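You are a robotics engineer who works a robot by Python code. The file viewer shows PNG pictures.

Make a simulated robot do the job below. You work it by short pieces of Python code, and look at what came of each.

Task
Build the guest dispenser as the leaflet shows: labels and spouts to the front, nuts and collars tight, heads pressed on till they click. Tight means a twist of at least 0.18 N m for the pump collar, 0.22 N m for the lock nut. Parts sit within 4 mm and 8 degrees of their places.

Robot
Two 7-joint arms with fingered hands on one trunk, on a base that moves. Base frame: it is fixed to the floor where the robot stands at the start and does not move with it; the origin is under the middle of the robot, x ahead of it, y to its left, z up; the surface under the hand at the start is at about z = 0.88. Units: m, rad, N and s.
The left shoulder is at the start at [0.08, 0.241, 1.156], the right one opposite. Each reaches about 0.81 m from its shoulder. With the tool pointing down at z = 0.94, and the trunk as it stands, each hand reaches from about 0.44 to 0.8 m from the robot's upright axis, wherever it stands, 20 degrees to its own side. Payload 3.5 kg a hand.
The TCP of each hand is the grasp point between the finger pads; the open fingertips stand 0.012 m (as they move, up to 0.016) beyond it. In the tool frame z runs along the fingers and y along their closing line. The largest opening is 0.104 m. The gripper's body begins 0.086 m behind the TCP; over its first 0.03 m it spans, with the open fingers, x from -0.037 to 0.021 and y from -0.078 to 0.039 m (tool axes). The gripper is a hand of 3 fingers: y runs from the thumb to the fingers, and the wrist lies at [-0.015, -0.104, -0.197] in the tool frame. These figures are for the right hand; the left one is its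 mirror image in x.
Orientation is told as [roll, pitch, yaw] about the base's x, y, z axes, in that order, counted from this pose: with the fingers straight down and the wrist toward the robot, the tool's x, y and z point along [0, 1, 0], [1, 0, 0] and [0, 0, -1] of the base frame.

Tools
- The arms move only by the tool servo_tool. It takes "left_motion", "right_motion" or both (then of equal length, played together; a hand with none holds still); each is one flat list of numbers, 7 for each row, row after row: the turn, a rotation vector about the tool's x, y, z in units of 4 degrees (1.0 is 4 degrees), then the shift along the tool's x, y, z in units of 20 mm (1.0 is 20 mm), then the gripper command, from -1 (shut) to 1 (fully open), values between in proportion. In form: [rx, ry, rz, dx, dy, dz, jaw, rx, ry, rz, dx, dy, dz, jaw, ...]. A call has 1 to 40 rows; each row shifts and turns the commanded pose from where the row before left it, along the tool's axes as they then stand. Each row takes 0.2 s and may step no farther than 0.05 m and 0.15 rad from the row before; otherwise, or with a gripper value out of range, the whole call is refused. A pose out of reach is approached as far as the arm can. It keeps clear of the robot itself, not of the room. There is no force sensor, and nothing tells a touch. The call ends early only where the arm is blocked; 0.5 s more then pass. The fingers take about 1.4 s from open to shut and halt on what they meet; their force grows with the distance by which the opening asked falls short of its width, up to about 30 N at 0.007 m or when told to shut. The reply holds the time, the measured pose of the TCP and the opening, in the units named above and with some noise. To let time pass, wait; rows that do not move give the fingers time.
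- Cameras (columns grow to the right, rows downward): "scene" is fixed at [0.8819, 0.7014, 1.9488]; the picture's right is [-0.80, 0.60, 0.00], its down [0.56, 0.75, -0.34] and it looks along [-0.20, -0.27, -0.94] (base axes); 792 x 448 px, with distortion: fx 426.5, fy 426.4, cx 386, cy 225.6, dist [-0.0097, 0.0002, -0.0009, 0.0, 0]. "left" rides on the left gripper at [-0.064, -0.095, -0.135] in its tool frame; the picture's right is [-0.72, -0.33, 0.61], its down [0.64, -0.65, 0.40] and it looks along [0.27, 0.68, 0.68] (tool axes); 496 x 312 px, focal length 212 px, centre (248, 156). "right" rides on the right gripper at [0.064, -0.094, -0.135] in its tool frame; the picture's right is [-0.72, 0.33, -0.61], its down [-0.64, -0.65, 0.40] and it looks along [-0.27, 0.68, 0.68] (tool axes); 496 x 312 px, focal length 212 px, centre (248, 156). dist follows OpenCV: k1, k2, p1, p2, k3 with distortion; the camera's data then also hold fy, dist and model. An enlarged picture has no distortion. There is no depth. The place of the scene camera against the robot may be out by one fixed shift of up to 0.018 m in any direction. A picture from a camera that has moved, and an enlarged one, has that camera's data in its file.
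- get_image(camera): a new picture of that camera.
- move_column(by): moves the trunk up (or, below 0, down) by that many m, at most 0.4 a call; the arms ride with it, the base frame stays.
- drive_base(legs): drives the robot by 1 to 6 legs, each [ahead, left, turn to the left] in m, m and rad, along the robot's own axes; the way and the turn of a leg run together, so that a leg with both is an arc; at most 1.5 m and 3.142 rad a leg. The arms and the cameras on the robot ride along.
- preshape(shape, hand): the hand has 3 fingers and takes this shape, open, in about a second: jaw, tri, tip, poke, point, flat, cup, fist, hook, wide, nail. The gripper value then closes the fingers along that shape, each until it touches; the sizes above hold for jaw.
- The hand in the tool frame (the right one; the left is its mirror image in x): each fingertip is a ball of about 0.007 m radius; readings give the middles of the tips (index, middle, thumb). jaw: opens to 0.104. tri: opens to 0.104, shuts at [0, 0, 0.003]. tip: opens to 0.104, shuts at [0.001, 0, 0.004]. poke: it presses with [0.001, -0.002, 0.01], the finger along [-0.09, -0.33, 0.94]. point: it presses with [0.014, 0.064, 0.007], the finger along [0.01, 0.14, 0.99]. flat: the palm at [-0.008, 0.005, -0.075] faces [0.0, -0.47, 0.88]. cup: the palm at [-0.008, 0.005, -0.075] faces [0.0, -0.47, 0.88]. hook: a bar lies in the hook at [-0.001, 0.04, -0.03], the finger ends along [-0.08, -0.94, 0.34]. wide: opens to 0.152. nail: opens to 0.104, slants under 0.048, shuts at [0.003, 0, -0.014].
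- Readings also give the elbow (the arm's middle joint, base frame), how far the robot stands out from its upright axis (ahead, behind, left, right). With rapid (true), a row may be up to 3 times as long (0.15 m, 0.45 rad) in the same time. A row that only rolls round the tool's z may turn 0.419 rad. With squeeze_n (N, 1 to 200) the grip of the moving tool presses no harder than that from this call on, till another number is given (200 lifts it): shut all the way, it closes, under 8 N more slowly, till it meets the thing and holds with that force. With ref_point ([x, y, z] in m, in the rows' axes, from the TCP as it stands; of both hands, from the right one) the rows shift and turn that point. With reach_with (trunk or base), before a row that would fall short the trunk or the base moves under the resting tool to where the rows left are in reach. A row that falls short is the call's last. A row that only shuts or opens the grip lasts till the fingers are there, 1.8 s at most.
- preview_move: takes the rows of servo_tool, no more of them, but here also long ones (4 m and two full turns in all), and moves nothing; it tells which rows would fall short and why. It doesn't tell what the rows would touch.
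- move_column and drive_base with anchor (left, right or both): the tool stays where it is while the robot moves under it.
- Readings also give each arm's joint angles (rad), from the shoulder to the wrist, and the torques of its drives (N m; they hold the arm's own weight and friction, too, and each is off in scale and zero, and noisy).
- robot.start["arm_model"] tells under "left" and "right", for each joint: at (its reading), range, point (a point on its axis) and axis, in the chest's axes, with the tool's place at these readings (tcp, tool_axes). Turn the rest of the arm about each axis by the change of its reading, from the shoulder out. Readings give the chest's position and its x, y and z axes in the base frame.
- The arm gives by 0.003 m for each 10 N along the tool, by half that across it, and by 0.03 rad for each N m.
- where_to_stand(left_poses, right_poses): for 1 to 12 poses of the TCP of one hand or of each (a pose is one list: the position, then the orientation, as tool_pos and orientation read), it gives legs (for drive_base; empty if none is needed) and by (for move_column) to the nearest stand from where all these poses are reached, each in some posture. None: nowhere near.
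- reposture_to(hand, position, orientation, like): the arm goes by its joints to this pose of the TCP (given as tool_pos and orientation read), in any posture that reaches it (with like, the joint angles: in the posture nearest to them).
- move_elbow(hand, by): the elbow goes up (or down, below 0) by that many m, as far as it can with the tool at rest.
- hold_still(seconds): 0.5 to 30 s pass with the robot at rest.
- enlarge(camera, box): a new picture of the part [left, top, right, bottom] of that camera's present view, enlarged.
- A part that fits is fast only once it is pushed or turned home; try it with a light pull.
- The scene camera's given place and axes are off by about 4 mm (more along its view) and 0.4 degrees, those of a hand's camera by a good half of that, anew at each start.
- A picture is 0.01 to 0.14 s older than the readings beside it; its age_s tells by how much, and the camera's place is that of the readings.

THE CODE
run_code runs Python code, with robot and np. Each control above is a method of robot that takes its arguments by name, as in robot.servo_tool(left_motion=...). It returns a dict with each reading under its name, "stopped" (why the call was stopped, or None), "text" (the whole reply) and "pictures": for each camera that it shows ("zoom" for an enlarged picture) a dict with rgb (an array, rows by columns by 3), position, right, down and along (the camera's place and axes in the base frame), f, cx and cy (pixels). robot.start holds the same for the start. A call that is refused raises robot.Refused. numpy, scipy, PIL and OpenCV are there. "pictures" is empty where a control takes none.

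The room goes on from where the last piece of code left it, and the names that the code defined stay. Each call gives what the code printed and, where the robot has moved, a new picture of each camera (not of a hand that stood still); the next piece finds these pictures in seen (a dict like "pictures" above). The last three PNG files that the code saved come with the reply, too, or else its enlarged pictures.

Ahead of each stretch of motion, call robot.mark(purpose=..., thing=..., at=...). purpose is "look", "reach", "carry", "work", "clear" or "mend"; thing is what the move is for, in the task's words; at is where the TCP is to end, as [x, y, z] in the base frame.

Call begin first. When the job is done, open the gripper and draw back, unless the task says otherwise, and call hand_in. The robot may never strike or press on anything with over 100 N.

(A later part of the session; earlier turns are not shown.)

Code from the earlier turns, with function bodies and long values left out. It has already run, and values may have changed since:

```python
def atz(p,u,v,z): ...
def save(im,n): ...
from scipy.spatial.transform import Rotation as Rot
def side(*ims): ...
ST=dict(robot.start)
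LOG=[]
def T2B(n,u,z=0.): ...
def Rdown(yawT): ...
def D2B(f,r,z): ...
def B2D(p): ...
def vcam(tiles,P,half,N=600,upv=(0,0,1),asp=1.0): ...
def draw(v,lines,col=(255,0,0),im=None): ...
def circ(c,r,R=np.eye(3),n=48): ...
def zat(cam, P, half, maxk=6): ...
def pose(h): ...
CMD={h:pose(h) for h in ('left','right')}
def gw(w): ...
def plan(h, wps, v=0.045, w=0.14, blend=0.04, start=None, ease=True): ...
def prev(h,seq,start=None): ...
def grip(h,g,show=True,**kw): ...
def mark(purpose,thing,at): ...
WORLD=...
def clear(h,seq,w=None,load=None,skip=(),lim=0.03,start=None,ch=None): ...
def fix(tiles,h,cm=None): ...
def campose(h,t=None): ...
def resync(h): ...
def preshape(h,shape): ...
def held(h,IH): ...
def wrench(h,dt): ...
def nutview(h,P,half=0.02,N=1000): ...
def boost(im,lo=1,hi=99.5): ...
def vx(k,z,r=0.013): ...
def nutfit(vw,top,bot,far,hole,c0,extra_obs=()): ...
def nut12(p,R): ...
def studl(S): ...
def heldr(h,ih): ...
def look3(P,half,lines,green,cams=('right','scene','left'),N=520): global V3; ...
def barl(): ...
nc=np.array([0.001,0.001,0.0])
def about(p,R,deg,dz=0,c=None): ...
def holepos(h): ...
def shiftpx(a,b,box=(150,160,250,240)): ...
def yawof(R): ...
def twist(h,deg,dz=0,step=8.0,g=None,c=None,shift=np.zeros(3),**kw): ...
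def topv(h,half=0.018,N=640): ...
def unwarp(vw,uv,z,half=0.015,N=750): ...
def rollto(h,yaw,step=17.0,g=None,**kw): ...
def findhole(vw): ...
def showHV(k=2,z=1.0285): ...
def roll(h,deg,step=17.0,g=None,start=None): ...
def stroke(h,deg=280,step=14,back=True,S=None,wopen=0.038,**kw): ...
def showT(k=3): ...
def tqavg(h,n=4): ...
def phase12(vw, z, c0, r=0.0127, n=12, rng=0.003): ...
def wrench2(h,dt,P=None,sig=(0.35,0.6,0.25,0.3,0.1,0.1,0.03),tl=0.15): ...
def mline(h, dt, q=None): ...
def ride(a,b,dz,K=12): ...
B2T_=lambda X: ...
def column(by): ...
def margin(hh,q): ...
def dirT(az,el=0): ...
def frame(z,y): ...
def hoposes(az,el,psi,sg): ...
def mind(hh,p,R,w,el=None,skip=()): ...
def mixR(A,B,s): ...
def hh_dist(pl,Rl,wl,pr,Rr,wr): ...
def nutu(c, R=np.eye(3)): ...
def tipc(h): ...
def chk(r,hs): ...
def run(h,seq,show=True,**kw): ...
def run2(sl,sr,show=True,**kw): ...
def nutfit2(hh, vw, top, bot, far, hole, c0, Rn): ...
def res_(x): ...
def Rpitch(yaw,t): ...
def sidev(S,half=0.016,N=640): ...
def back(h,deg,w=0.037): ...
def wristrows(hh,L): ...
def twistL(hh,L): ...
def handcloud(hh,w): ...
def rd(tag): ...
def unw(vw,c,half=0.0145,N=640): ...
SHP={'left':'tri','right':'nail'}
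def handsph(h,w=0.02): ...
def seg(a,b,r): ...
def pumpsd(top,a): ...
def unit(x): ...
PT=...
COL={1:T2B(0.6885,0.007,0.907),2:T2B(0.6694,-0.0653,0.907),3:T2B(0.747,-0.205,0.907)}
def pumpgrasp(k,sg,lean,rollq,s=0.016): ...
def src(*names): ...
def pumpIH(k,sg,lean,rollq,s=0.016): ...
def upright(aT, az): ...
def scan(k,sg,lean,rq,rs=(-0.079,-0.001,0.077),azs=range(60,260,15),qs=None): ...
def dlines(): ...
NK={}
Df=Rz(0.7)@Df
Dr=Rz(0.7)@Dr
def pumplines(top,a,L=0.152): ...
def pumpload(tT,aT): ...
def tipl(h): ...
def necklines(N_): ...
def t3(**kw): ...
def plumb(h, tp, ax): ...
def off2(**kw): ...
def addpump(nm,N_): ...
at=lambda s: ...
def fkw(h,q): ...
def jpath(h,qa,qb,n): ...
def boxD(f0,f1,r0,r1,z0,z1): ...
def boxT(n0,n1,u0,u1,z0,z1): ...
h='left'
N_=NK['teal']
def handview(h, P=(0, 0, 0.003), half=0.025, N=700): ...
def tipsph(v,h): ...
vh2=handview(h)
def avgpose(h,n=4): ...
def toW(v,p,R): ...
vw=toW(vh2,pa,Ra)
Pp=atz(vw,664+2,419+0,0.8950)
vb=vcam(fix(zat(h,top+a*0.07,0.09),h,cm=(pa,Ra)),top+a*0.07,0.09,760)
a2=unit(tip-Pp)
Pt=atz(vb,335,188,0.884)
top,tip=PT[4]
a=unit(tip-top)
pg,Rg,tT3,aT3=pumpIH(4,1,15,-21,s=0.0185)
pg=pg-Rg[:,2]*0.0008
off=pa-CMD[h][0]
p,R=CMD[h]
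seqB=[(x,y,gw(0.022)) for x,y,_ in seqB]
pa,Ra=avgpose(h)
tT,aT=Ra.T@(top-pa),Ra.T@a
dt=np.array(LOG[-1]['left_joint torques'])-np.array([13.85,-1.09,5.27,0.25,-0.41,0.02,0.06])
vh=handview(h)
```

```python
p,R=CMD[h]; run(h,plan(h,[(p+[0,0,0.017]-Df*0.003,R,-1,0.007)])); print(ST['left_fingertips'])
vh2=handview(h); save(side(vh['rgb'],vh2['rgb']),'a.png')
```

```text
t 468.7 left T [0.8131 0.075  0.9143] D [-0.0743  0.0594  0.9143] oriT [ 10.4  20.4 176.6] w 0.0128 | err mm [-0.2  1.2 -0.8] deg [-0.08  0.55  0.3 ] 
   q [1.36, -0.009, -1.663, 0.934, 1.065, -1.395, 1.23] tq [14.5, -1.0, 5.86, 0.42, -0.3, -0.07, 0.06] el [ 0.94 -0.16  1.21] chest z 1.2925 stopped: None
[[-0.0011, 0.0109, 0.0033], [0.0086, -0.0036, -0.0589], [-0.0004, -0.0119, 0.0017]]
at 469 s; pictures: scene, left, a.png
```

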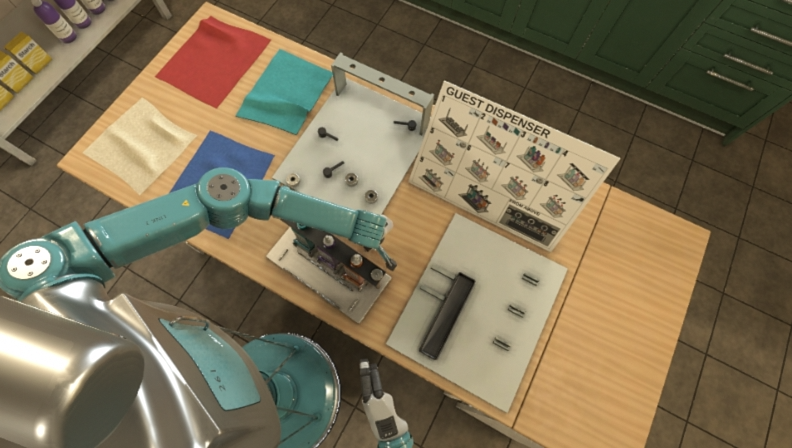

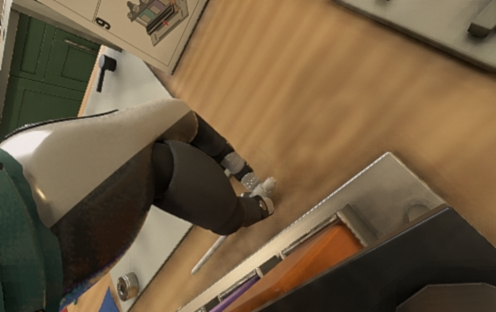

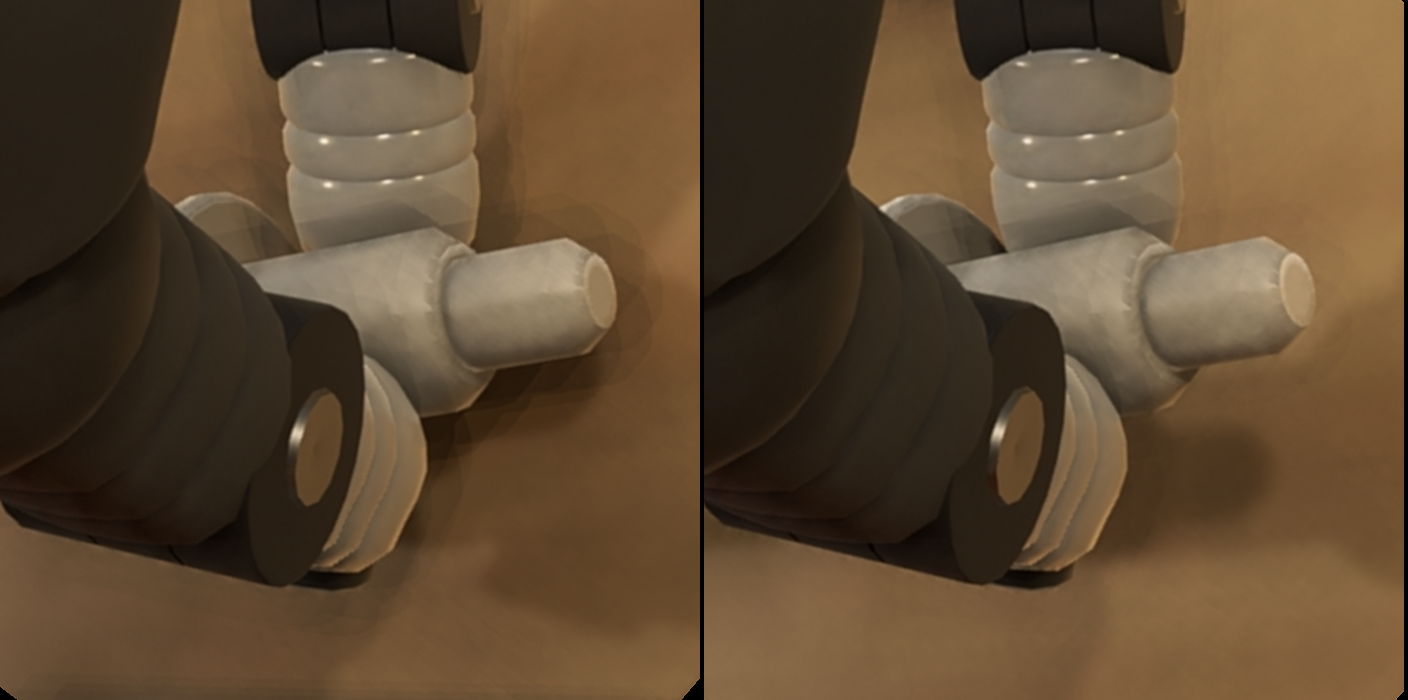

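```python
aT=Rot.from_rotvec([0,-np.radians(2),0]).as_matrix()@aT3; tT=np.array([-0.001,0.0005,0.0025])-aT*0.018; print(aT,aT3)
p,Rg=CMD[h]; Ri=upright(aT,17); ph=N_+[0,0,0.152+0.016]-Ri@tT; pe=N_+[0,0,0.031]-Ri@tT
seqC=plan(h,[(p+[0,0,0.065]-Df*0.02,Rg,-1),(D2B(-0.10,0.0,1.125),mixR(Rg,Ri,0.4),-1),(D2B(-0.05,-0.065,1.187),mixR(Rg,Ri,0.9),-1),(ph,Ri,-1)],blend=0.05)
clear(h,seqC,w=0.014,load=pumpload(tT,aT),lim=0.04)
r=prev(h,seqC+[((ph+pe)/2,Ri,-1),(pe,Ri,-1)])
if 'every row is in reach' in r['text']:
    mark('carry','pump',pe); run(h,seqC); resync(h); print(ST['left_fingertips'])
    tp,ax=held(h,(tT,aT))
    look3(N_+[0,0,0.085],0.10,lambda:pumplines(tp,ax),necklines(N_),cams=('right','scene','left'),N=520)
```

```text
[ 9.56304756e-01 -5.97507257e-17  2.92371705e-01] [ 9.65925826e-01 -5.97507257e-17  2.58819045e-01]
clear: {'table': (14, 1, 'load'), 'plate': (20, 1, 'load'), 'wells': (23, 1, 'z-0.01'), 'postR': (25, 1, 'z-0.14'), 'bar': (26, 1, 'z-0.08'), 'nutR': (28, 1, 'z-0.14'), 'teal': (13, 16, 'load'), 'orange': (25, 1, 'z-0.08'), 'pump_orange': (24, 1, 'z-0.15'), 'matL': (31, 1, 'z-0.01')} wrist dist 0.50..0.54 rows 16
18 rows: every row is in reach
left fingertips at the last pose, as now bent (base frame): [[0.814, 0.304, 1.036], [0.777, 0.252, 1.046], [0.829, 0.286, 1.036]]
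t 472.2 left T [ 0.867  -0.075   1.1748] D [-0.0029 -0.0831  1.1748] oriT [-73.1  -0.2 107.1] w 0.0107 | err mm [ 0.1 -2.6  0.5] deg [0.2  0.03 0.11] 
   q [1.044, 0.7, -0.754, 1.295, 2.347, -1.552, 0.054] tq [12.15, 3.87, 6.79, 1.57, 1.45, 0.1, -0.08] el [ 0.94 -0.38  1.17] chest z 1.2901 stopped: None
tcp vs cam [ 1.6 -1.2 -0.1] [ 0.07  0.05 -0.07]
[[-0.0009, 0.0106, 0.0038], [0.008, -0.0015, -0.0588], [-0.0018, -0.0116, 0.0019]]
at 472 s; pictures: scene, left, a.png
```

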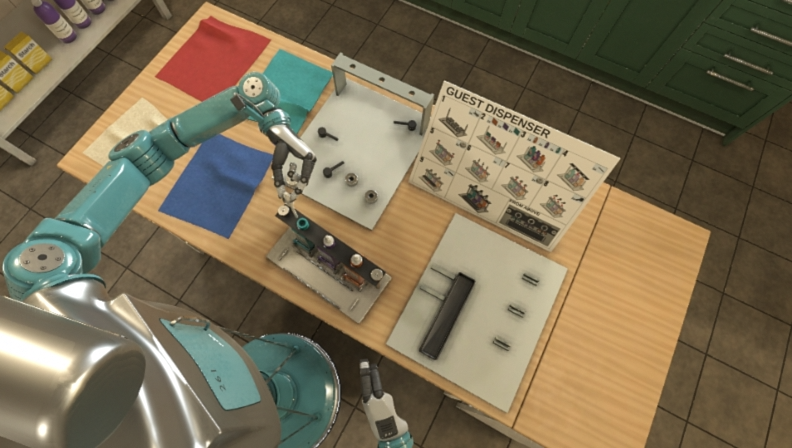

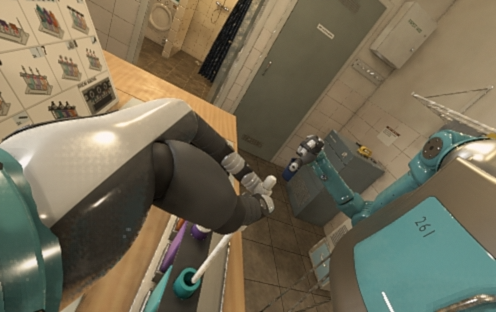

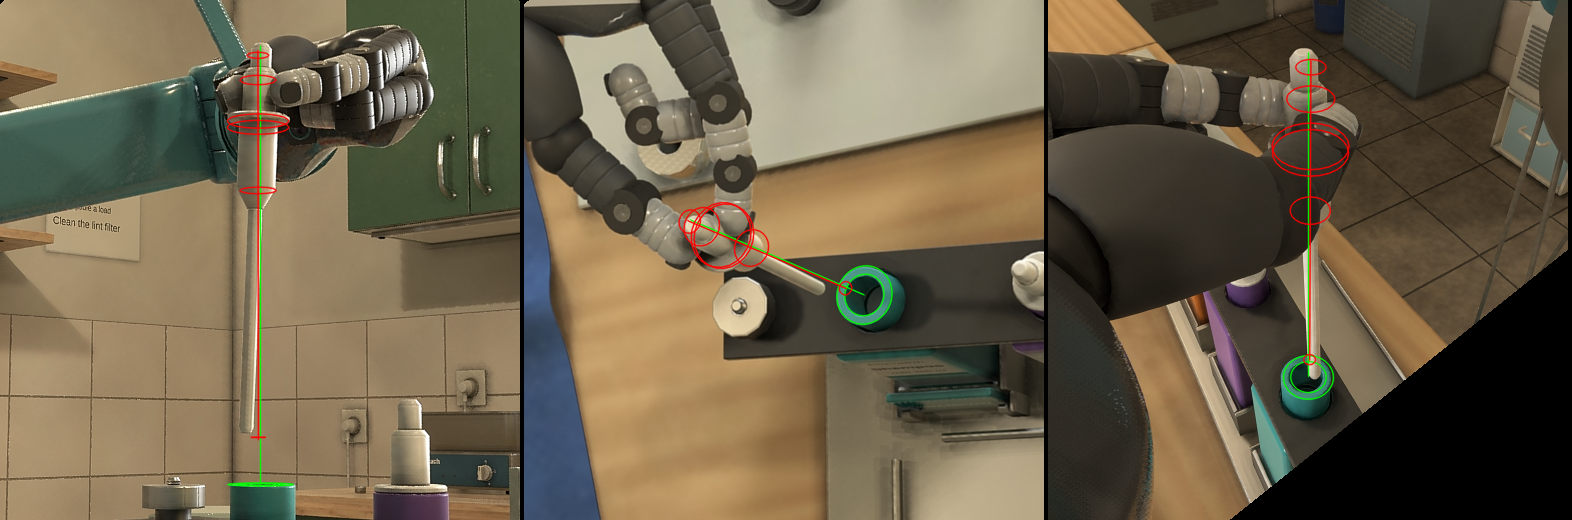

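```python
Pt=t3(right=(246,433),scene=(822,290),left=(1315,377)); Pp=t3(right=(261,43),left=(1303,53)); Pn=t3(right=(262,485),scene=(864,294),left=(1306,379))
ax=unit(Pt-Pp); print(np.degrees(np.arcsin([ax@Df,ax@Dr])),np.linalg.norm(Pt-Pp)); tp=Pp
Ri,tT,aT=plumb(h,tp,ax); Nn=(N_+Pn)/2; Nn[2]=1.0245
at=lambda s:Nn+[0,0,s]-Ri@tT
seq=plan(h,[(at(0.163),Ri,-1,0.007),(at(0.145),Ri,-1,0.012),(at(0.068),Ri,-1,0.018)],blend=0.002,w=0.035)
clear(h,seq+[(at(0.031),Ri,-1)],w=0.022,skip=('teal',))
r=prev(h,seq+[(at(0.031),Ri,-1)])
if 'every row is in reach' in r['text']:
    run(h,seq); print(ST['left_fingertips'])
    tp,ax=held(h,(tT,aT)); V3P=N_+[0,0,0.02]
    look3(V3P,0.035,lambda:pumplines(tp,ax),necklines(N_),cams=('right','scene','left'),N=520)
```

```text
[-0.0023 -0.0902  1.0429] [0.88, 1.49, 1.05]
[-0.0046 -0.0828  1.1969] [0.08, 0.08]
[-0.002  -0.0792  1.0238] [0.37, 0.59, 0.47]
[ 0.83976046 -2.75566265] 0.15417950289106636
clear: {'postL': (5, 9, 'z-0.02'), 'bar': (13, 9, 'z0.00'), 'nutL': (4, 9, 'z-0.02')} wrist dist 0.50..0.54 rows 9
9 rows: every row is in reach
left fingertips at the last pose, as now bent (base frame): [[0.816, 0.309, 1.032], [0.778, 0.257, 1.041], [0.83, 0.292, 1.032]]
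t 474.1 left T [ 0.8703 -0.0682  1.069 ] D [-5.000e-04 -7.600e-02  1.069e+00] oriT [-73.5  -2.9 106.9] w 0.0107 | err mm [ 0.5  1.5 -1.5] deg [-0.08 -0.1  -0.16] 
   q [0.894, 0.613, -0.784, 1.117, 2.292, -1.56, -0.239] tq [11.86, 4.59, 5.79, 2.16, 1.31, -0.04, -0.03] el [ 0.96 -0.37  1.13] chest z 1.2922 stopped: None
[[-0.0016, 0.012, 0.0028], [0.008, -0.0015, -0.0588], [-0.0018, -0.0116, 0.0019]]
at 474 s; pictures: scene, left, a.png
```

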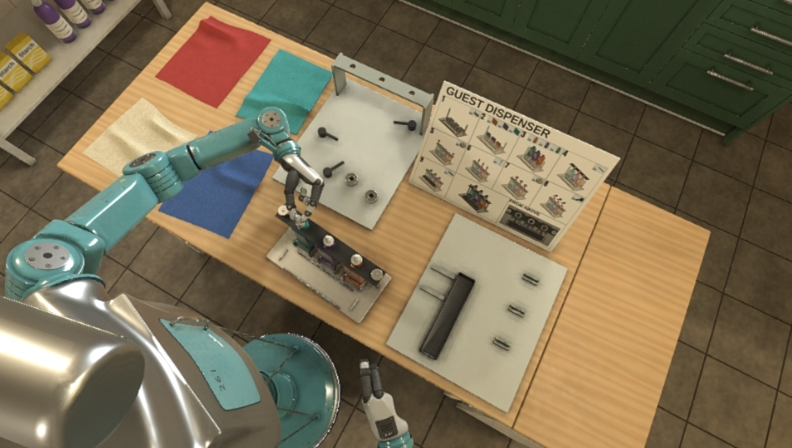

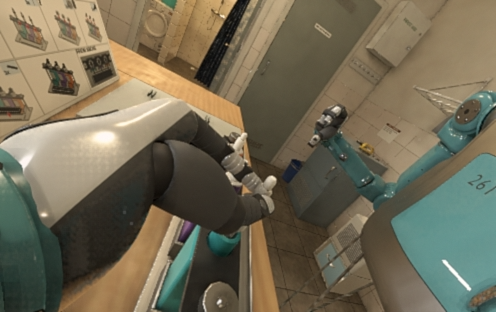

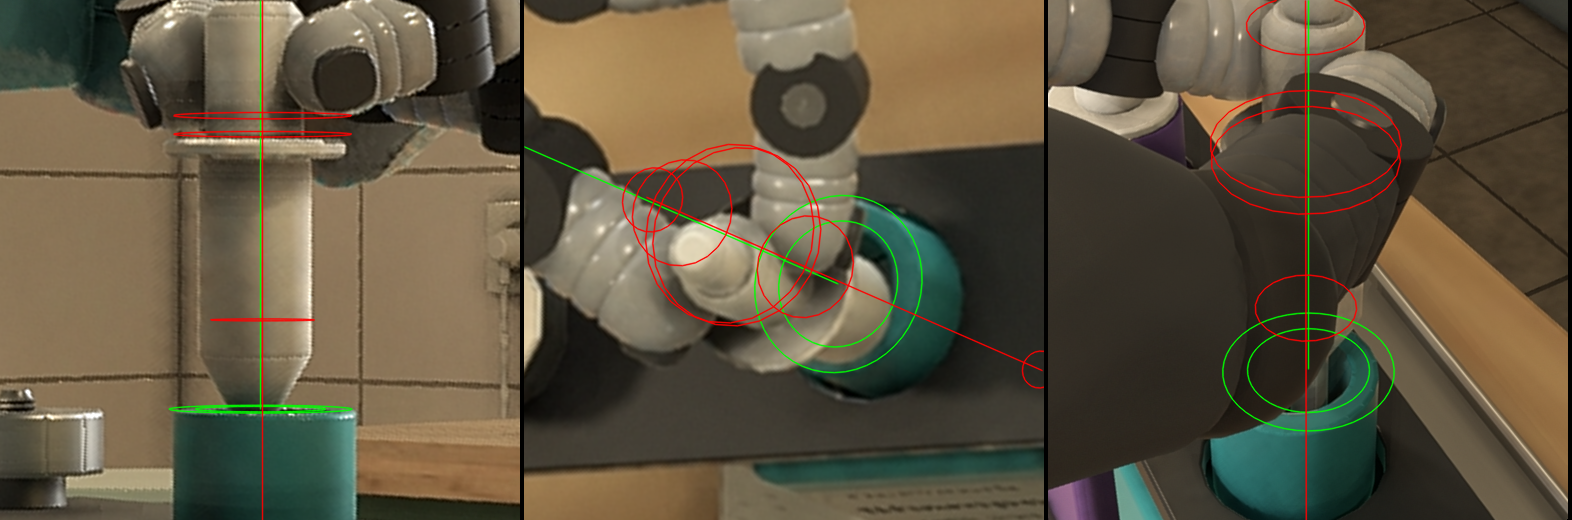

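```python
Pp=atz(V3['scene'],697-524,247,1.0897); print(B2D(Pp).round(4),B2D(N_).round(4))
o=off2(right=-9,left=19)
for c in ('right','left'): print(c,B2D(V3[c]['position']).round(3))
look3(N_+[0,0,0.035],0.045,lambda:pumplines(Pp,np.array([0,0,-1.])),necklines(N_),cams=('right','scene','left'),N=520)
```

```text
[ 0.0049 -0.0731  1.0897] [-0.0011 -0.0789  1.0245]
offset D mm [4.6 3.9]
right [0.313 0.315 1.046]
left [-0.063 -0.211  1.162]
at 474 s; pictures: a.png
```

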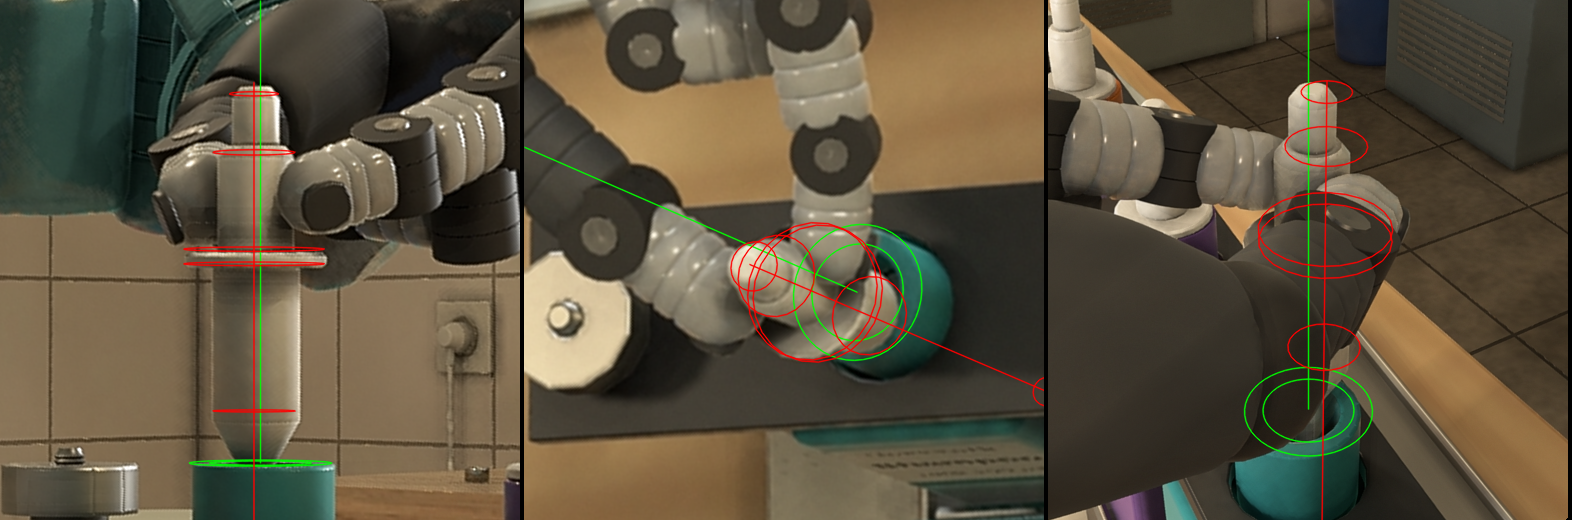

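```python
o=0.0053*Df+0.0048*Dr; p,R=CMD[h]
run(h,plan(h,[(p-o+[0,0,-0.002],R,-1,0.005),(p-o+[0,0,-0.024],R,-1,0.009),(p-o+[0,0,-0.033],R,-1,0.004)],blend=0.002)); print(ST['left_fingertips'])
look3(N_+[0,0,0.005],0.03,lambda:[],necklines(N_)[:2],cams=('right','scene','left'),N=520)
```

```text
t 476.0 left T [ 0.8651 -0.0748  1.036 ] D [-0.0048 -0.0831  1.036 ] oriT [-73.3  -2.9 106.9] w 0.0107 | err mm [ 1.2 -0.9 -1.5] deg [-0.15 -0.01 -0.15] 
   q [0.885, 0.564, -0.789, 0.974, 2.26, -1.611, -0.344] tq [12.48, 4.01, 5.09, 2.02, 1.3, -0.14, -0.03] el [ 0.96 -0.35  1.12] chest z 1.2922 stopped: None
[[-0.0016, 0.012, 0.0028], [0.008, -0.0015, -0.0588], [-0.0018, -0.0116, 0.0019]]
at 476 s; pictures: scene, left, a.png
```

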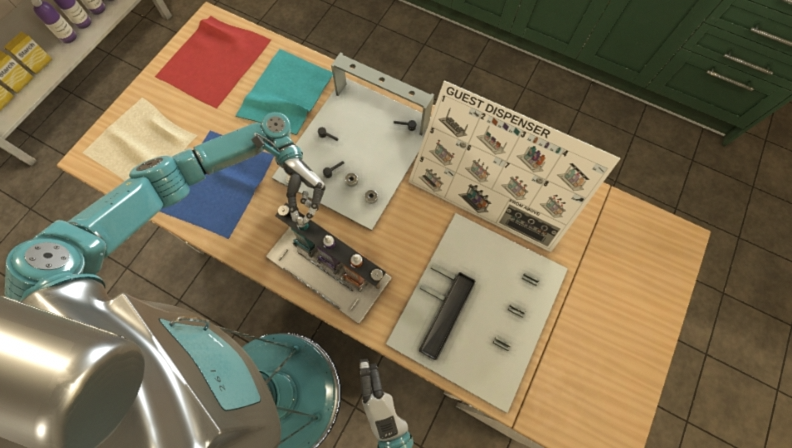

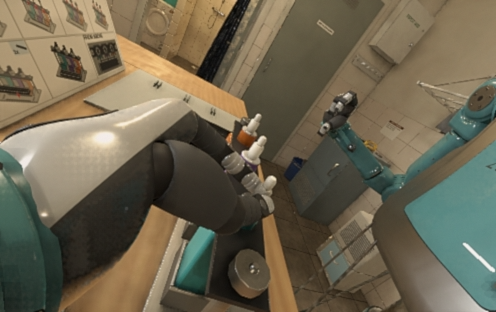

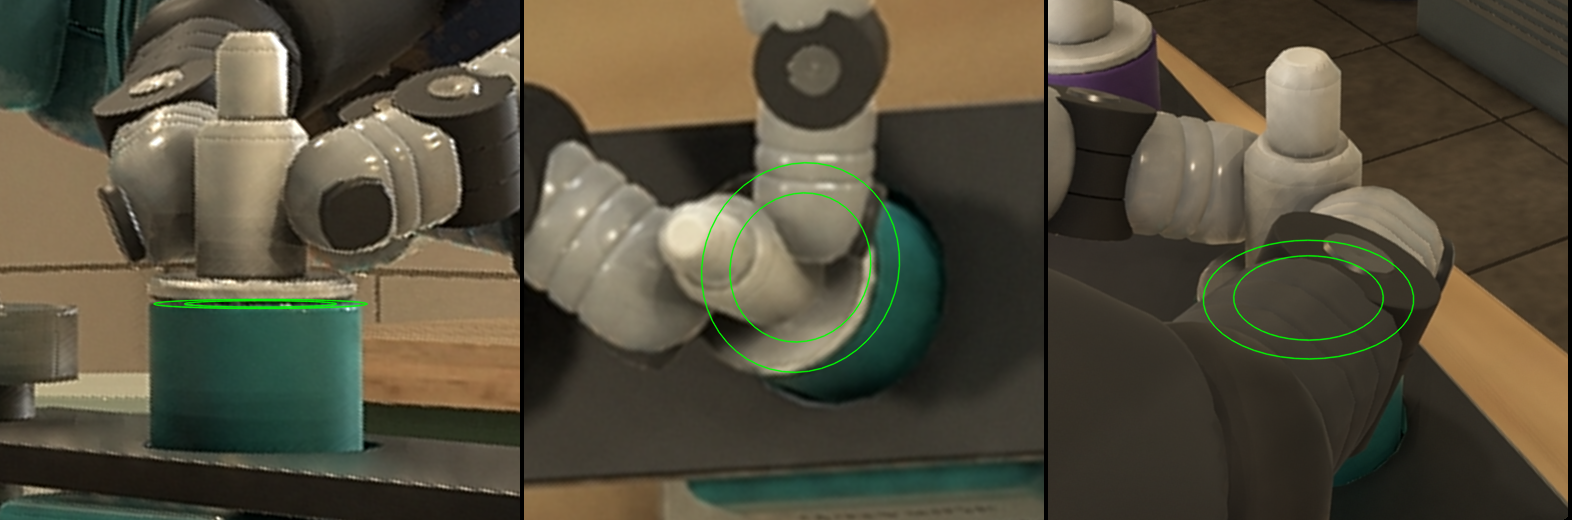

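```python
p,R=CMD[h]; run(h,[(p-[0,0,0.0008],R,-1)],show=False)
mark('clear','pump',p+[0,0,0.04]-Df*0.04)
grip(h,gw(0.024),show=False); p,R=CMD[h]; addpump('teal',NK['teal'])
def cyl(c,r,z0,z1):
    c=np.array(c)
    def f(P):
        d=np.stack([np.linalg.norm(P[:,:2]-c[:2],axis=1)-r,np.abs(P[:,2]-(z0+z1)/2)-(z1-z0)/2],1); return np.linalg.norm(np.maximum(d,0),axis=1)+np.minimum(d.max(1),0)
    return f
for k in COL: WORLD['C%d'%k]=cyl(COL[k],0.017,0.889,0.907)
Rc=Rdown(140); pc=COL[3]+[0,0,-0.006]; hov=pc+[0,0,0.045]
seqA=plan(h,[(p-R[:,2]*0.035+[0,0,0.03],R,gw(0.026)),(T2B(0.765,-0.17,1.04),mixR(R,Rc,0.7),gw(0.04)),(hov,Rc,gw(0.06))],blend=0.04)
clear(h,seqA,lim=0.04)
Rs=Rdown(225); ps=NK['teal']+[0,0,0.06]
more=plan(h,[(pc,Rc,0),(pc+[0,0,0.12],Rc,0),(ps,Rs,0),(ps-[0,0,0.06],Rs,0)],start=(hov,Rc))
prev(h,seqA+more[1::2]+[more[-1]]+[(ps-[0,0,0.06],Rdown(y),0) for y in range(200,-76,-25)])
look3(N_+[0,0,0.005],0.03,lambda:[],necklines(N_)[:2],cams=('right','scene','left'),N=520); print(nc)
```

```text
clear: {'postL': (6, 1, 'z-0.01'), 'bar': (19, 1, 'z0.00'), 'nutL': (6, 1, 'z-0.01'), 'C3': (33, 13, 'z0.00'), 'teal': (8, 1, 'z0.00'), 'pump_teal': (4, 1, 'z0.00')} wrist dist 0.41..0.56 rows 13
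34 rows: every row is in reach
left fingertips at the last pose, as now bent (base frame): [[0.833, 0.282, 1.019], [0.825, 0.307, 1.072], [0.808, 0.312, 1.02]]
[0.001 0.001 0.   ]
at 478 s; pictures: scene, left, a.png
```

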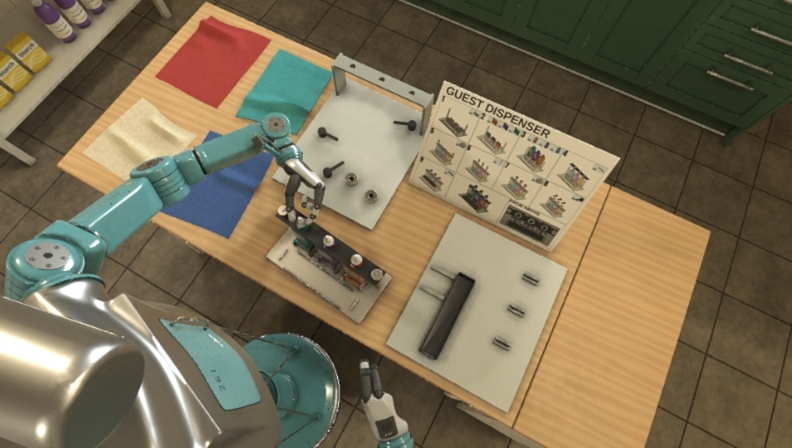

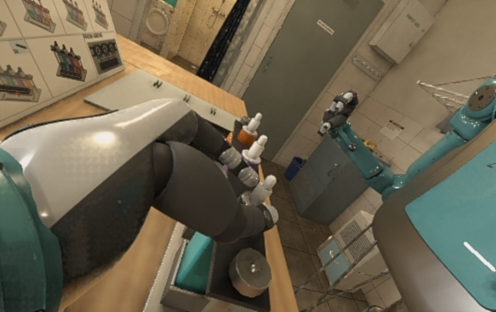

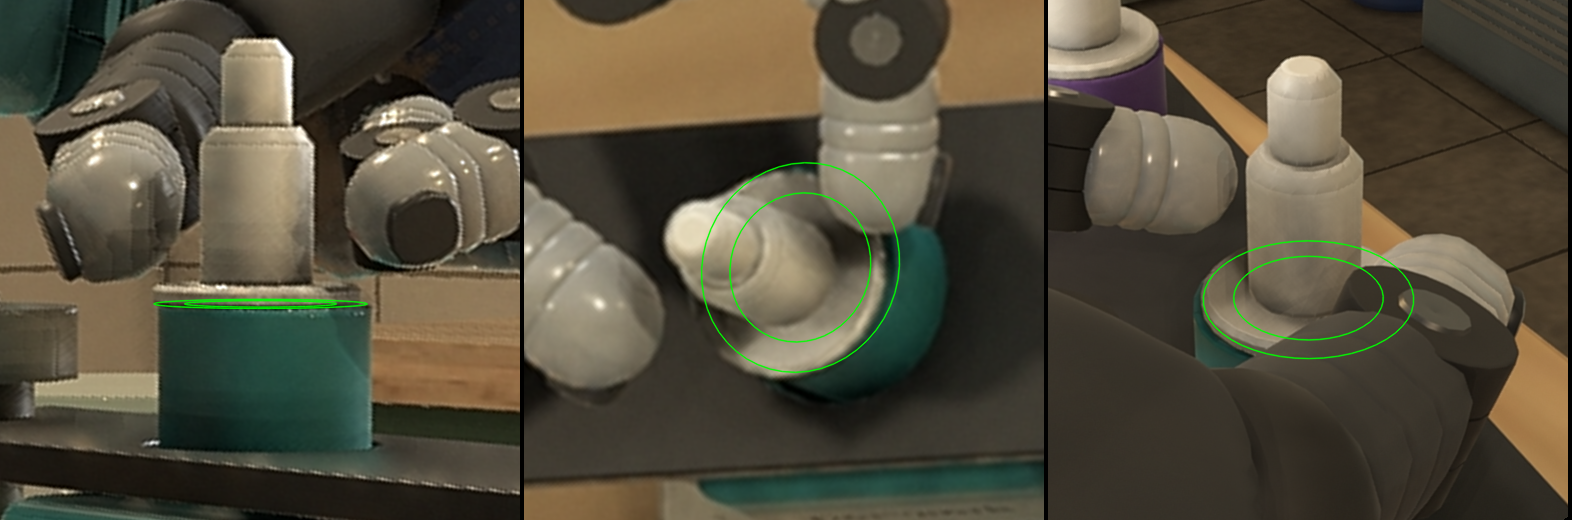

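```python
seqA=plan(h,[(p-R[:,2]*0.03+[0,0,0.012],R,gw(0.026)),(T2B(0.765,-0.17,1.04),mixR(R,Rc,0.7),gw(0.04)),(hov,Rc,gw(0.06))],blend=0.03)
clear(h,seqA,lim=0.02)
mark('reach','collar',pc); run(h,seqA); preshape(h,'tri'); SHP[h]='tri'; resync(h)
def collines(c,H=0.018): return [circ(c,0.017),circ(c,0.00725),circ(c-[0,0,H],0.017)]
look3(COL[3]-[0,0,0.005],0.03,lambda:collines(COL[3]),[],cams=('left','scene'),N=700)
```

```text
clear: {'postL': (6, 1, 'z-0.01'), 'bar': (18, 1, 'z0.00'), 'nutL': (6, 1, 'z-0.01'), 'teal': (7, 1, 'z0.00'), 'pump_teal': (4, 1, 'z0.00')} wrist dist 0.41..0.55 rows 13
t 481.2 left T [ 0.7465 -0.2053  0.9443] D [-0.107  -0.2269  0.9443] oriT [ -0.2  -0.2 140.1] w 0.0578 | err mm [-0.5 -0.3 -1.7] deg [0.23 0.18 0.05] 
   q [0.806, 1.093, -0.99, 1.77, 1.007, -0.833, 0.307] tq [8.76, 7.75, 7.94, 1.19, -0.06, 0.37, -0.01] el [ 1.   -0.49  1.18] chest z 1.2917 stopped: None
tri [[-0.0083, 0.0594, 0.0023], [0.0094, 0.0519, 0.0043], [0.0003, -0.059, 0.0026]] 0.0948
tcp vs cam [-0.3 -0.5 -0.1] [ 0.01  0.06 -0.1 ]
at 482 s; pictures: scene, left, a.png
```

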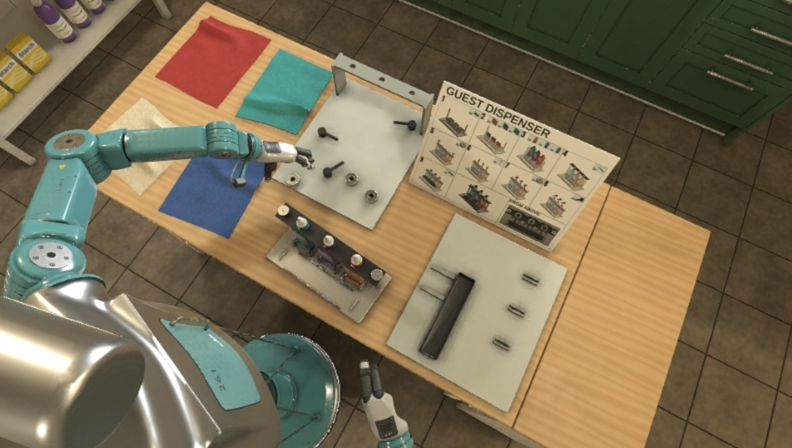

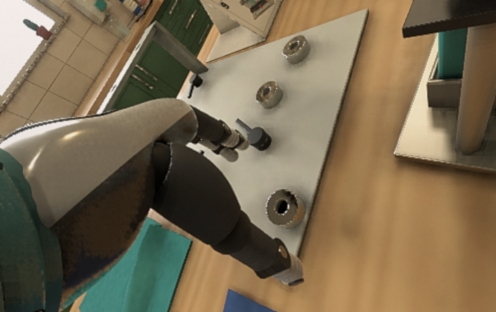

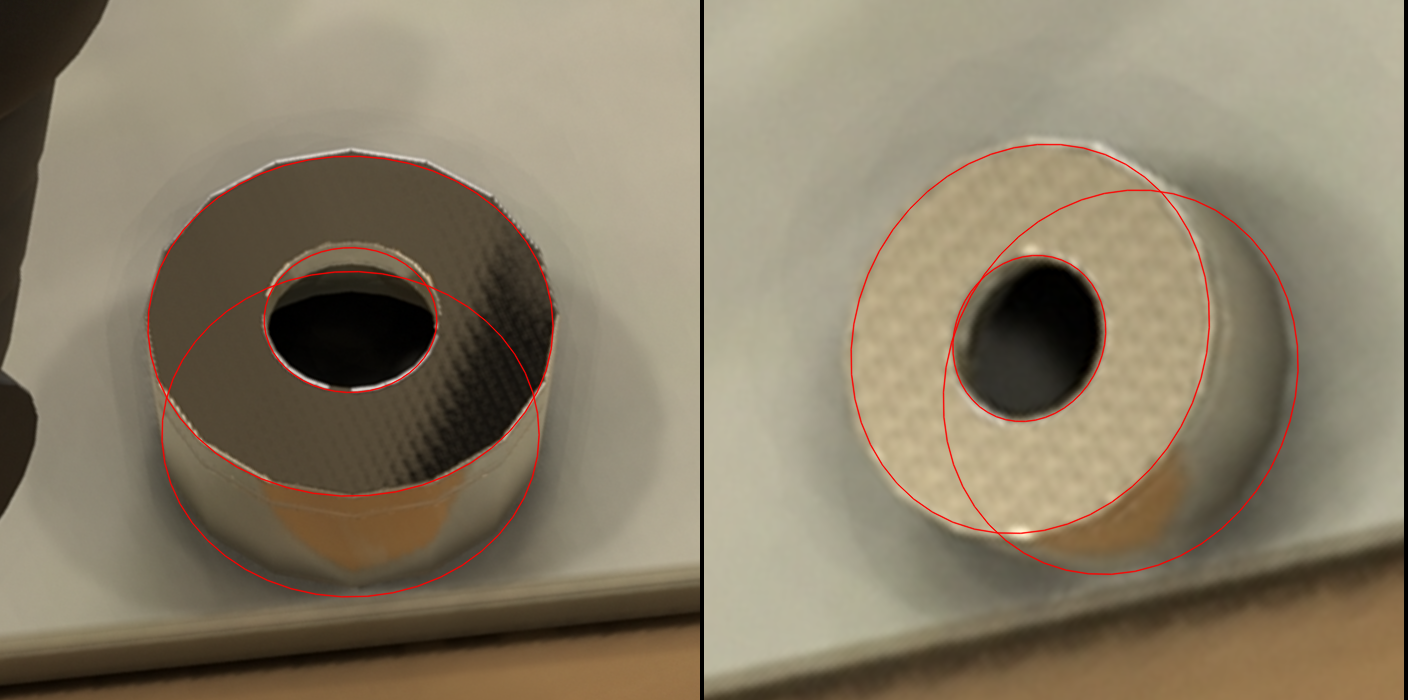

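```python
pc=COL[3]+[0,0,-0.0047]-Rc@np.array([0.0005,0.0005,0])
seqB=plan(h,[(pc+[0,0,0.02],Rc,gw(0.055),0.008),(pc,Rc,gw(0.046),0.007)],blend=0.005); clear(h,seqB); run(h,seqB,squeeze_n=16,show=False)
grip(h,gw(0.027)); print(ST['left_fingertips'])
vh=handview(h,half=0.035); c_T=np.array([0.0005,0.0005,-0.0047])
def colT(c): return [circ(c,0.017),circ(c,0.00725),circ(c+[0,0,0.0165],0.017)]
save(draw(vh,colT(c_T),im=draw(vh,tipsph(vh,h),(0,255,0))),'a.png')
```

```text
clear: {'table': (7, 6, 'z0.00'), 'C3': (6, 6, 'z0.00'), 'matL': (2, 6, 'z0.00')} wrist dist 0.42..0.43 rows 6
t 485.7 left T [ 0.7492 -0.2036  0.9042] D [-0.1045 -0.2249  0.9042] oriT [-1.000e-01  3.000e-01  1.402e+02] w 0.0271 | err mm [1.5 1.3 1.9] deg [ 0.03 -0.31  0.17] 
   q [0.777, 1.052, -1.051, 1.695, 0.956, -0.749, 0.312] tq [9.0, 8.25, 7.74, 1.32, 0.0, 0.36, 0.04] el [ 1.   -0.48  1.17] chest z 1.2903 stopped: None
[[-0.008, 0.0175, 0.0038], [0.0097, 0.0206, 0.0026], [0.0004, -0.0217, 0.0031]]
at 486 s; pictures: scene, left, a.png
```

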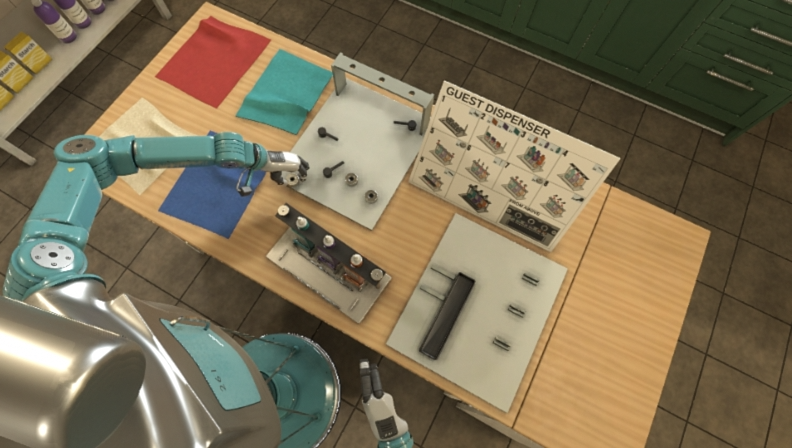

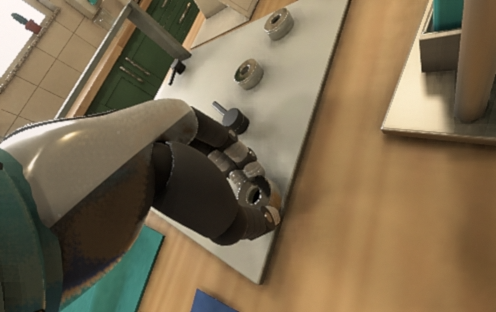

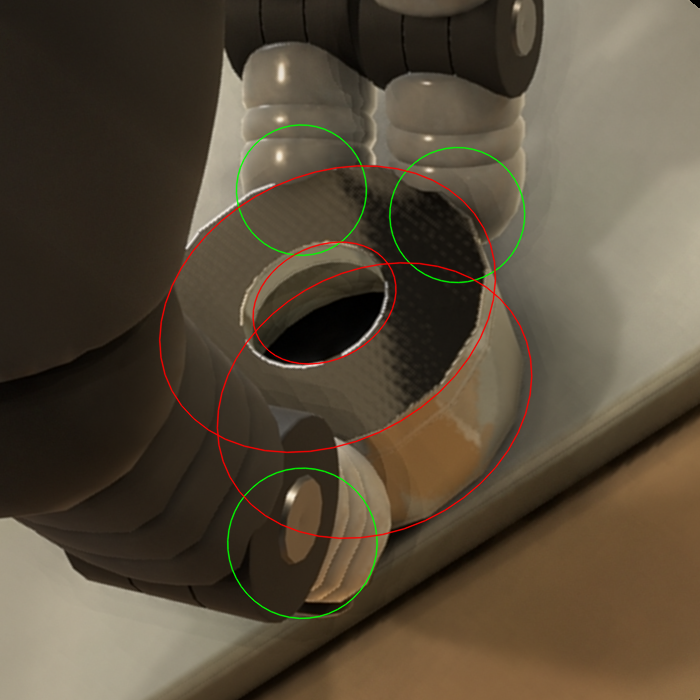

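```python
mark('carry','collar',NK['teal']+[0,0,0.002])
p,R=CMD[h]; run(h,plan(h,[(p+[0,0,0.03],R,None,0.012)])); print(ST['left_fingertips'])
vh2=handview(h,half=0.035); save(side(vh['rgb'],vh2['rgb']),'a.png')
```

```text
t 486.8 left T [ 0.7502 -0.2027  0.932 ] D [-0.1036 -0.2238  0.932 ] oriT [-1.000e-01  3.000e-01  1.402e+02] w 0.0276 | err mm [ 2.5  2.3 -0.3] deg [ 0.03 -0.31  0.17] 
   q [0.815, 1.084, -1.026, 1.756, 0.99, -0.815, 0.321] tq [9.38, 8.41, 7.88, 1.17, 0.01, 0.38, -0.01] el [ 1.   -0.49  1.18] chest z 1.2903 stopped: None
[[-0.0086, 0.0193, 0.0043], [0.0094, 0.0202, 0.004], [-0.0002, -0.0225, 0.0029]]
at 487 s; pictures: scene, left, a.png
```

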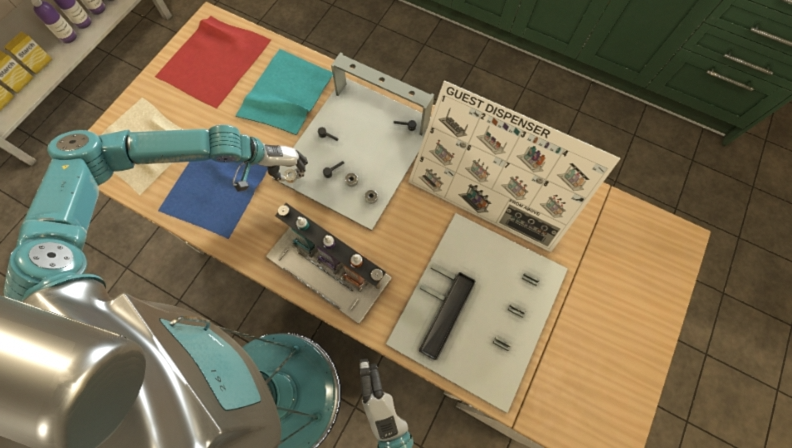

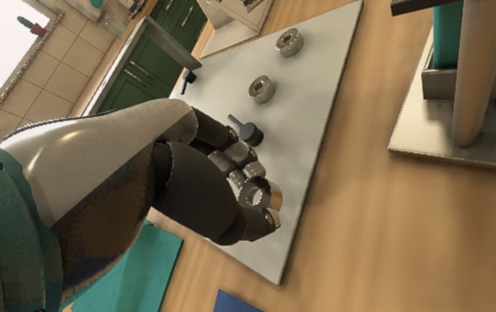

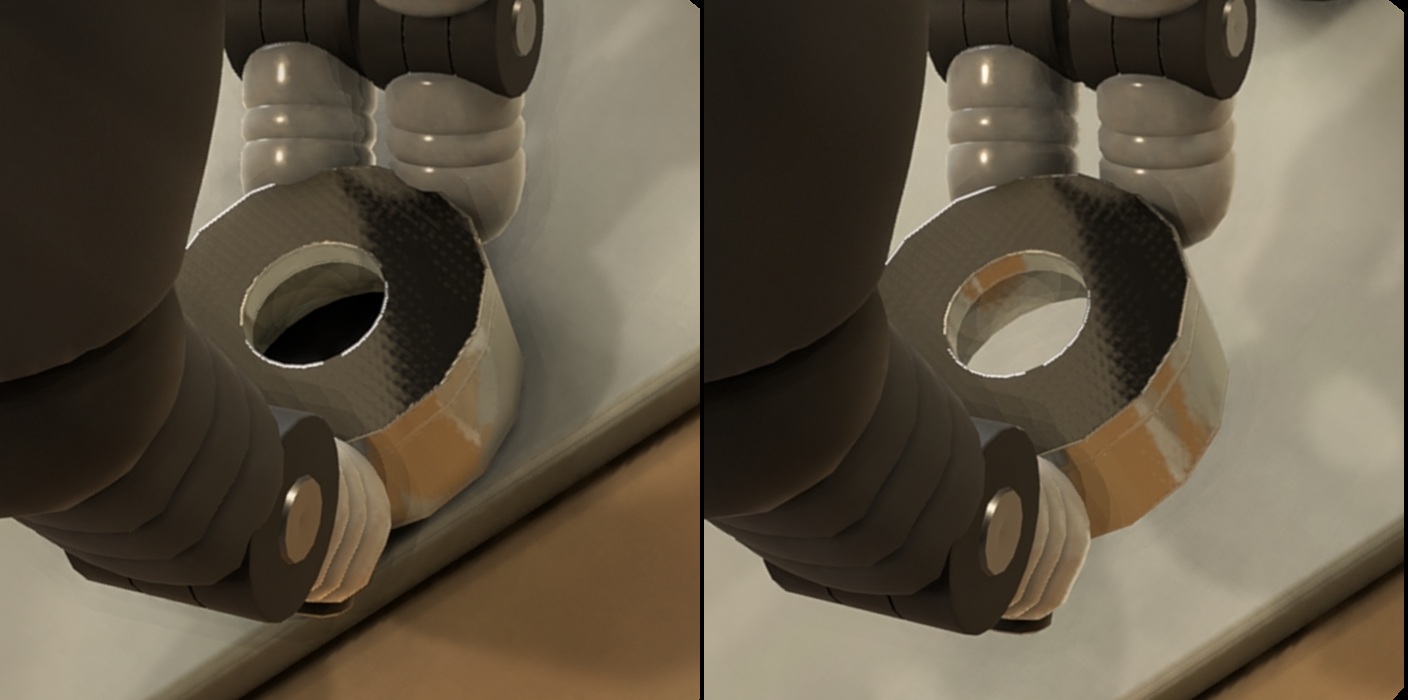

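```python
resync(h); WORLD.pop('C3',None); N_=NK['teal']
cT=np.array([0.001,-0.0005,-0.004]); Rs=Rdown(228)
atc=lambda z,R=None:np.r_[N_[:2],z]-(Rs if R is None else R)@cT     # z: collar top
p,R=CMD[h]; ph=atc(1.0765)
seqC=plan(h,[(np.r_[p[:2]+0.15*(ph-p)[:2],1.06],mixR(R,Rs,0.3),None),(ph+[0,0,0.02]-0.2*(ph-p)*[1,1,0],mixR(R,Rs,0.95),None),(ph,Rs,None,0.015)],blend=0.04)
cload=np.array([[0.011*np.cos(t),0.011*np.sin(t),0.005,0.008] for t in np.linspace(0,6.28,9)[:-1]])
clear(h,seqC,load=cload); r=prev(h,seqC+[(atc(1.03),Rs,0)]+[(atc(1.03),Rdown(y),0) for y in range(200,-76,-25)])
if 'every row is in reach' in r['text']:
    run(h,seqC); resync(h); c,_=held(h,(cT,np.eye(3))); V3P=N_+[0,0,0.03]
    look3(V3P,0.035,lambda:collines(c,0.0165),necklines(N_),cams=('right','scene','left'),N=520)
```

```text
tcp vs cam [ 1.3  1.6 -0.2] [0.14 0.17 0.04]
clear: {'pump_teal': (6, 15, 'load')} wrist dist 0.33..0.41 rows 15
28 rows: every row is in reach
left fingertips at the last pose, as now bent (base frame): [[0.825, 0.274, 1.022], [0.84, 0.285, 1.022], [0.806, 0.312, 1.023]]
t 490.4 left T [ 0.8672 -0.0704  1.0739] D [-0.0033 -0.0786  1.0739] oriT [  -0.3   -0.5 -132.3] w 0.026 | err mm [-1.1  0.3  1.4] deg [-0.33  0.47 -0.33] 
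   q [1.789, 0.379, -1.819, 1.92, 1.346, -1.929, 2.667] tq [11.74, 0.72, 6.9, -0.72, -0.52, -0.3, 0.0] el [ 0.9  -0.27  1.33] chest z 1.2954 stopped: None
tcp vs cam [ 0.4 -1.1  1.1] [ 0.12  0.15 -0.01]
at 490 s; pictures: scene, left, a.png
```

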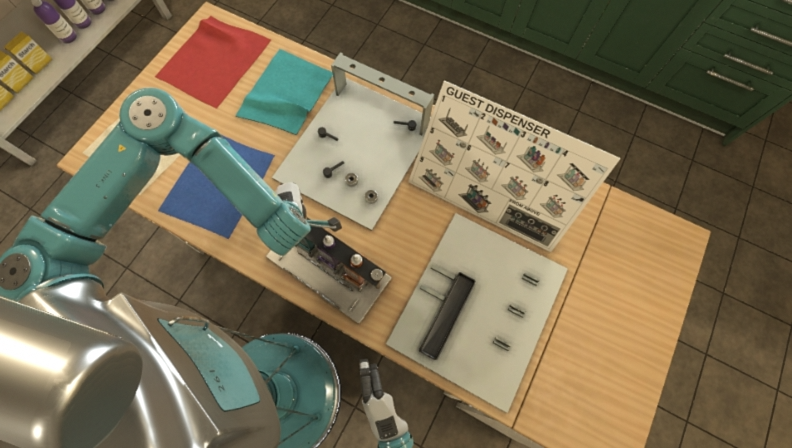

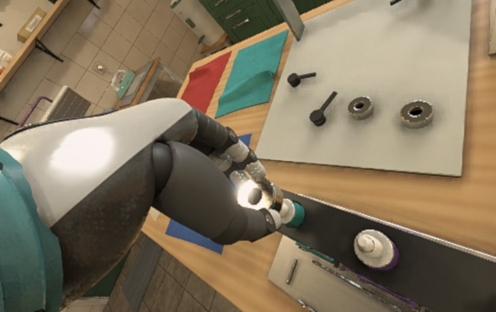

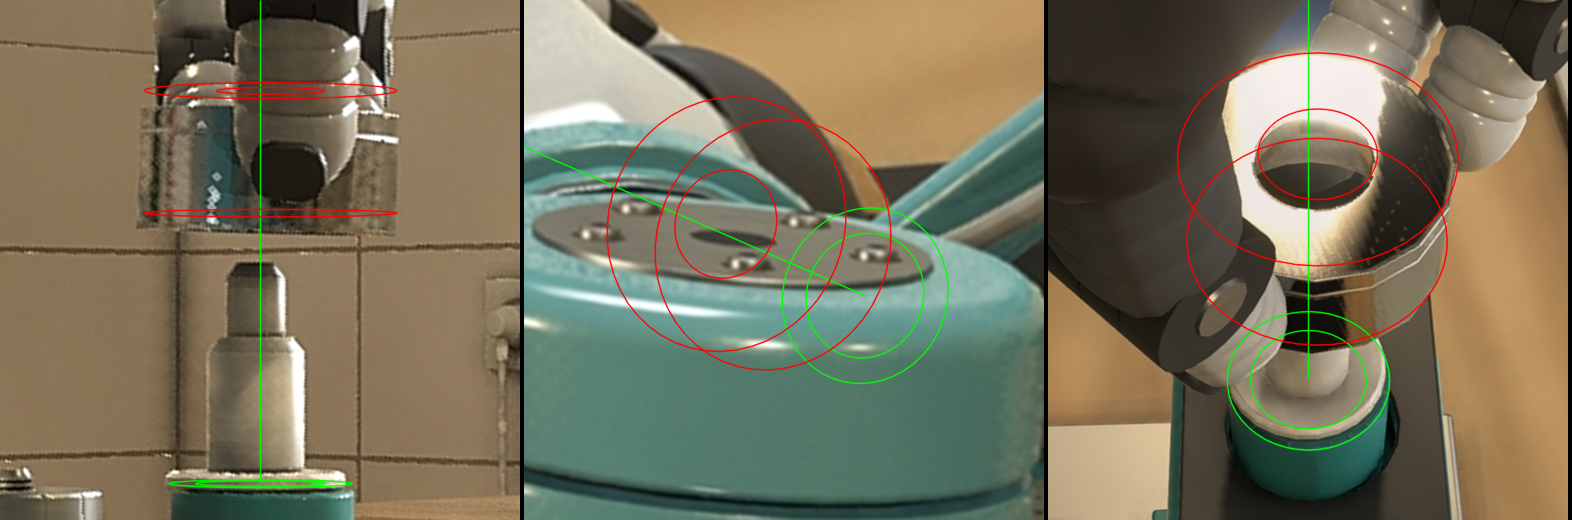

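```python
o=off2(right=9.5,left=7); p,R=CMD[h]; ztop=1.0754
def lowto(z,o=0,v=0.008):
    global ztop
    p,R=CMD[h]; wp=[(p-o-[0,0,0.002],R,None,0.004)] if np.linalg.norm(o)>0 else []
    run(h,plan(h,wp+[(p-o+[0,0,z-ztop],R,None,v)],blend=0.001)); ztop=z
t_a=np.array(ST['left_joint torques'])
lowto(1.039,o)
print(wrench(h,np.array(ST['left_joint torques'])-t_a),ST['left_fingertips'])
V3P=N_+[0,0,0.008]
look3(V3P,0.03,lambda:[],necklines(N_),cams=('right','left'),N=700) if False else None
def look2(P,half,lines=lambda:[],green=[],cams=('right','left'),N=700):
    global V3,V3P
    V3P=P; V3={c:vcam(zat(c,P,half),P,half,N,upv=(-Df if c=='scene' else (0,0,1))) for c in cams}
    save(side(*[draw(x,lines(),im=draw(x,green,(0,255,0))) for x in V3.values()]),'a.png')
look2(V3P,0.03,green=[circ(N_,0.0123)])
```

```text
offset D mm [-0.9  0.9]
t 492.0 left T [ 0.8689 -0.0737  1.038 ] D [-0.0012 -0.0815  1.038 ] oriT [  -0.3   -0.3 -132.4] w 0.026 | err mm [ 0.9 -2.8  1. ] deg [ 0.11 -0.02 -0.06] 
   q [1.85, 0.344, -1.983, 1.93, 1.37, -1.778, 2.726] tq [11.17, -0.31, 5.91, -0.94, -0.22, -0.36, 0.06] el [ 0.9  -0.26  1.34] chest z 1.2896 stopped: None
(array([-0.4, -0.1,  2. ]), array([ 0.2 ,  0.04, -0.2 ])) [[-0.0078, 0.0199, 0.0046], [0.0072, 0.0203, 0.0034], [-0.0007, -0.024, 0.003]]
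at 492 s; pictures: scene, left, a.png
```

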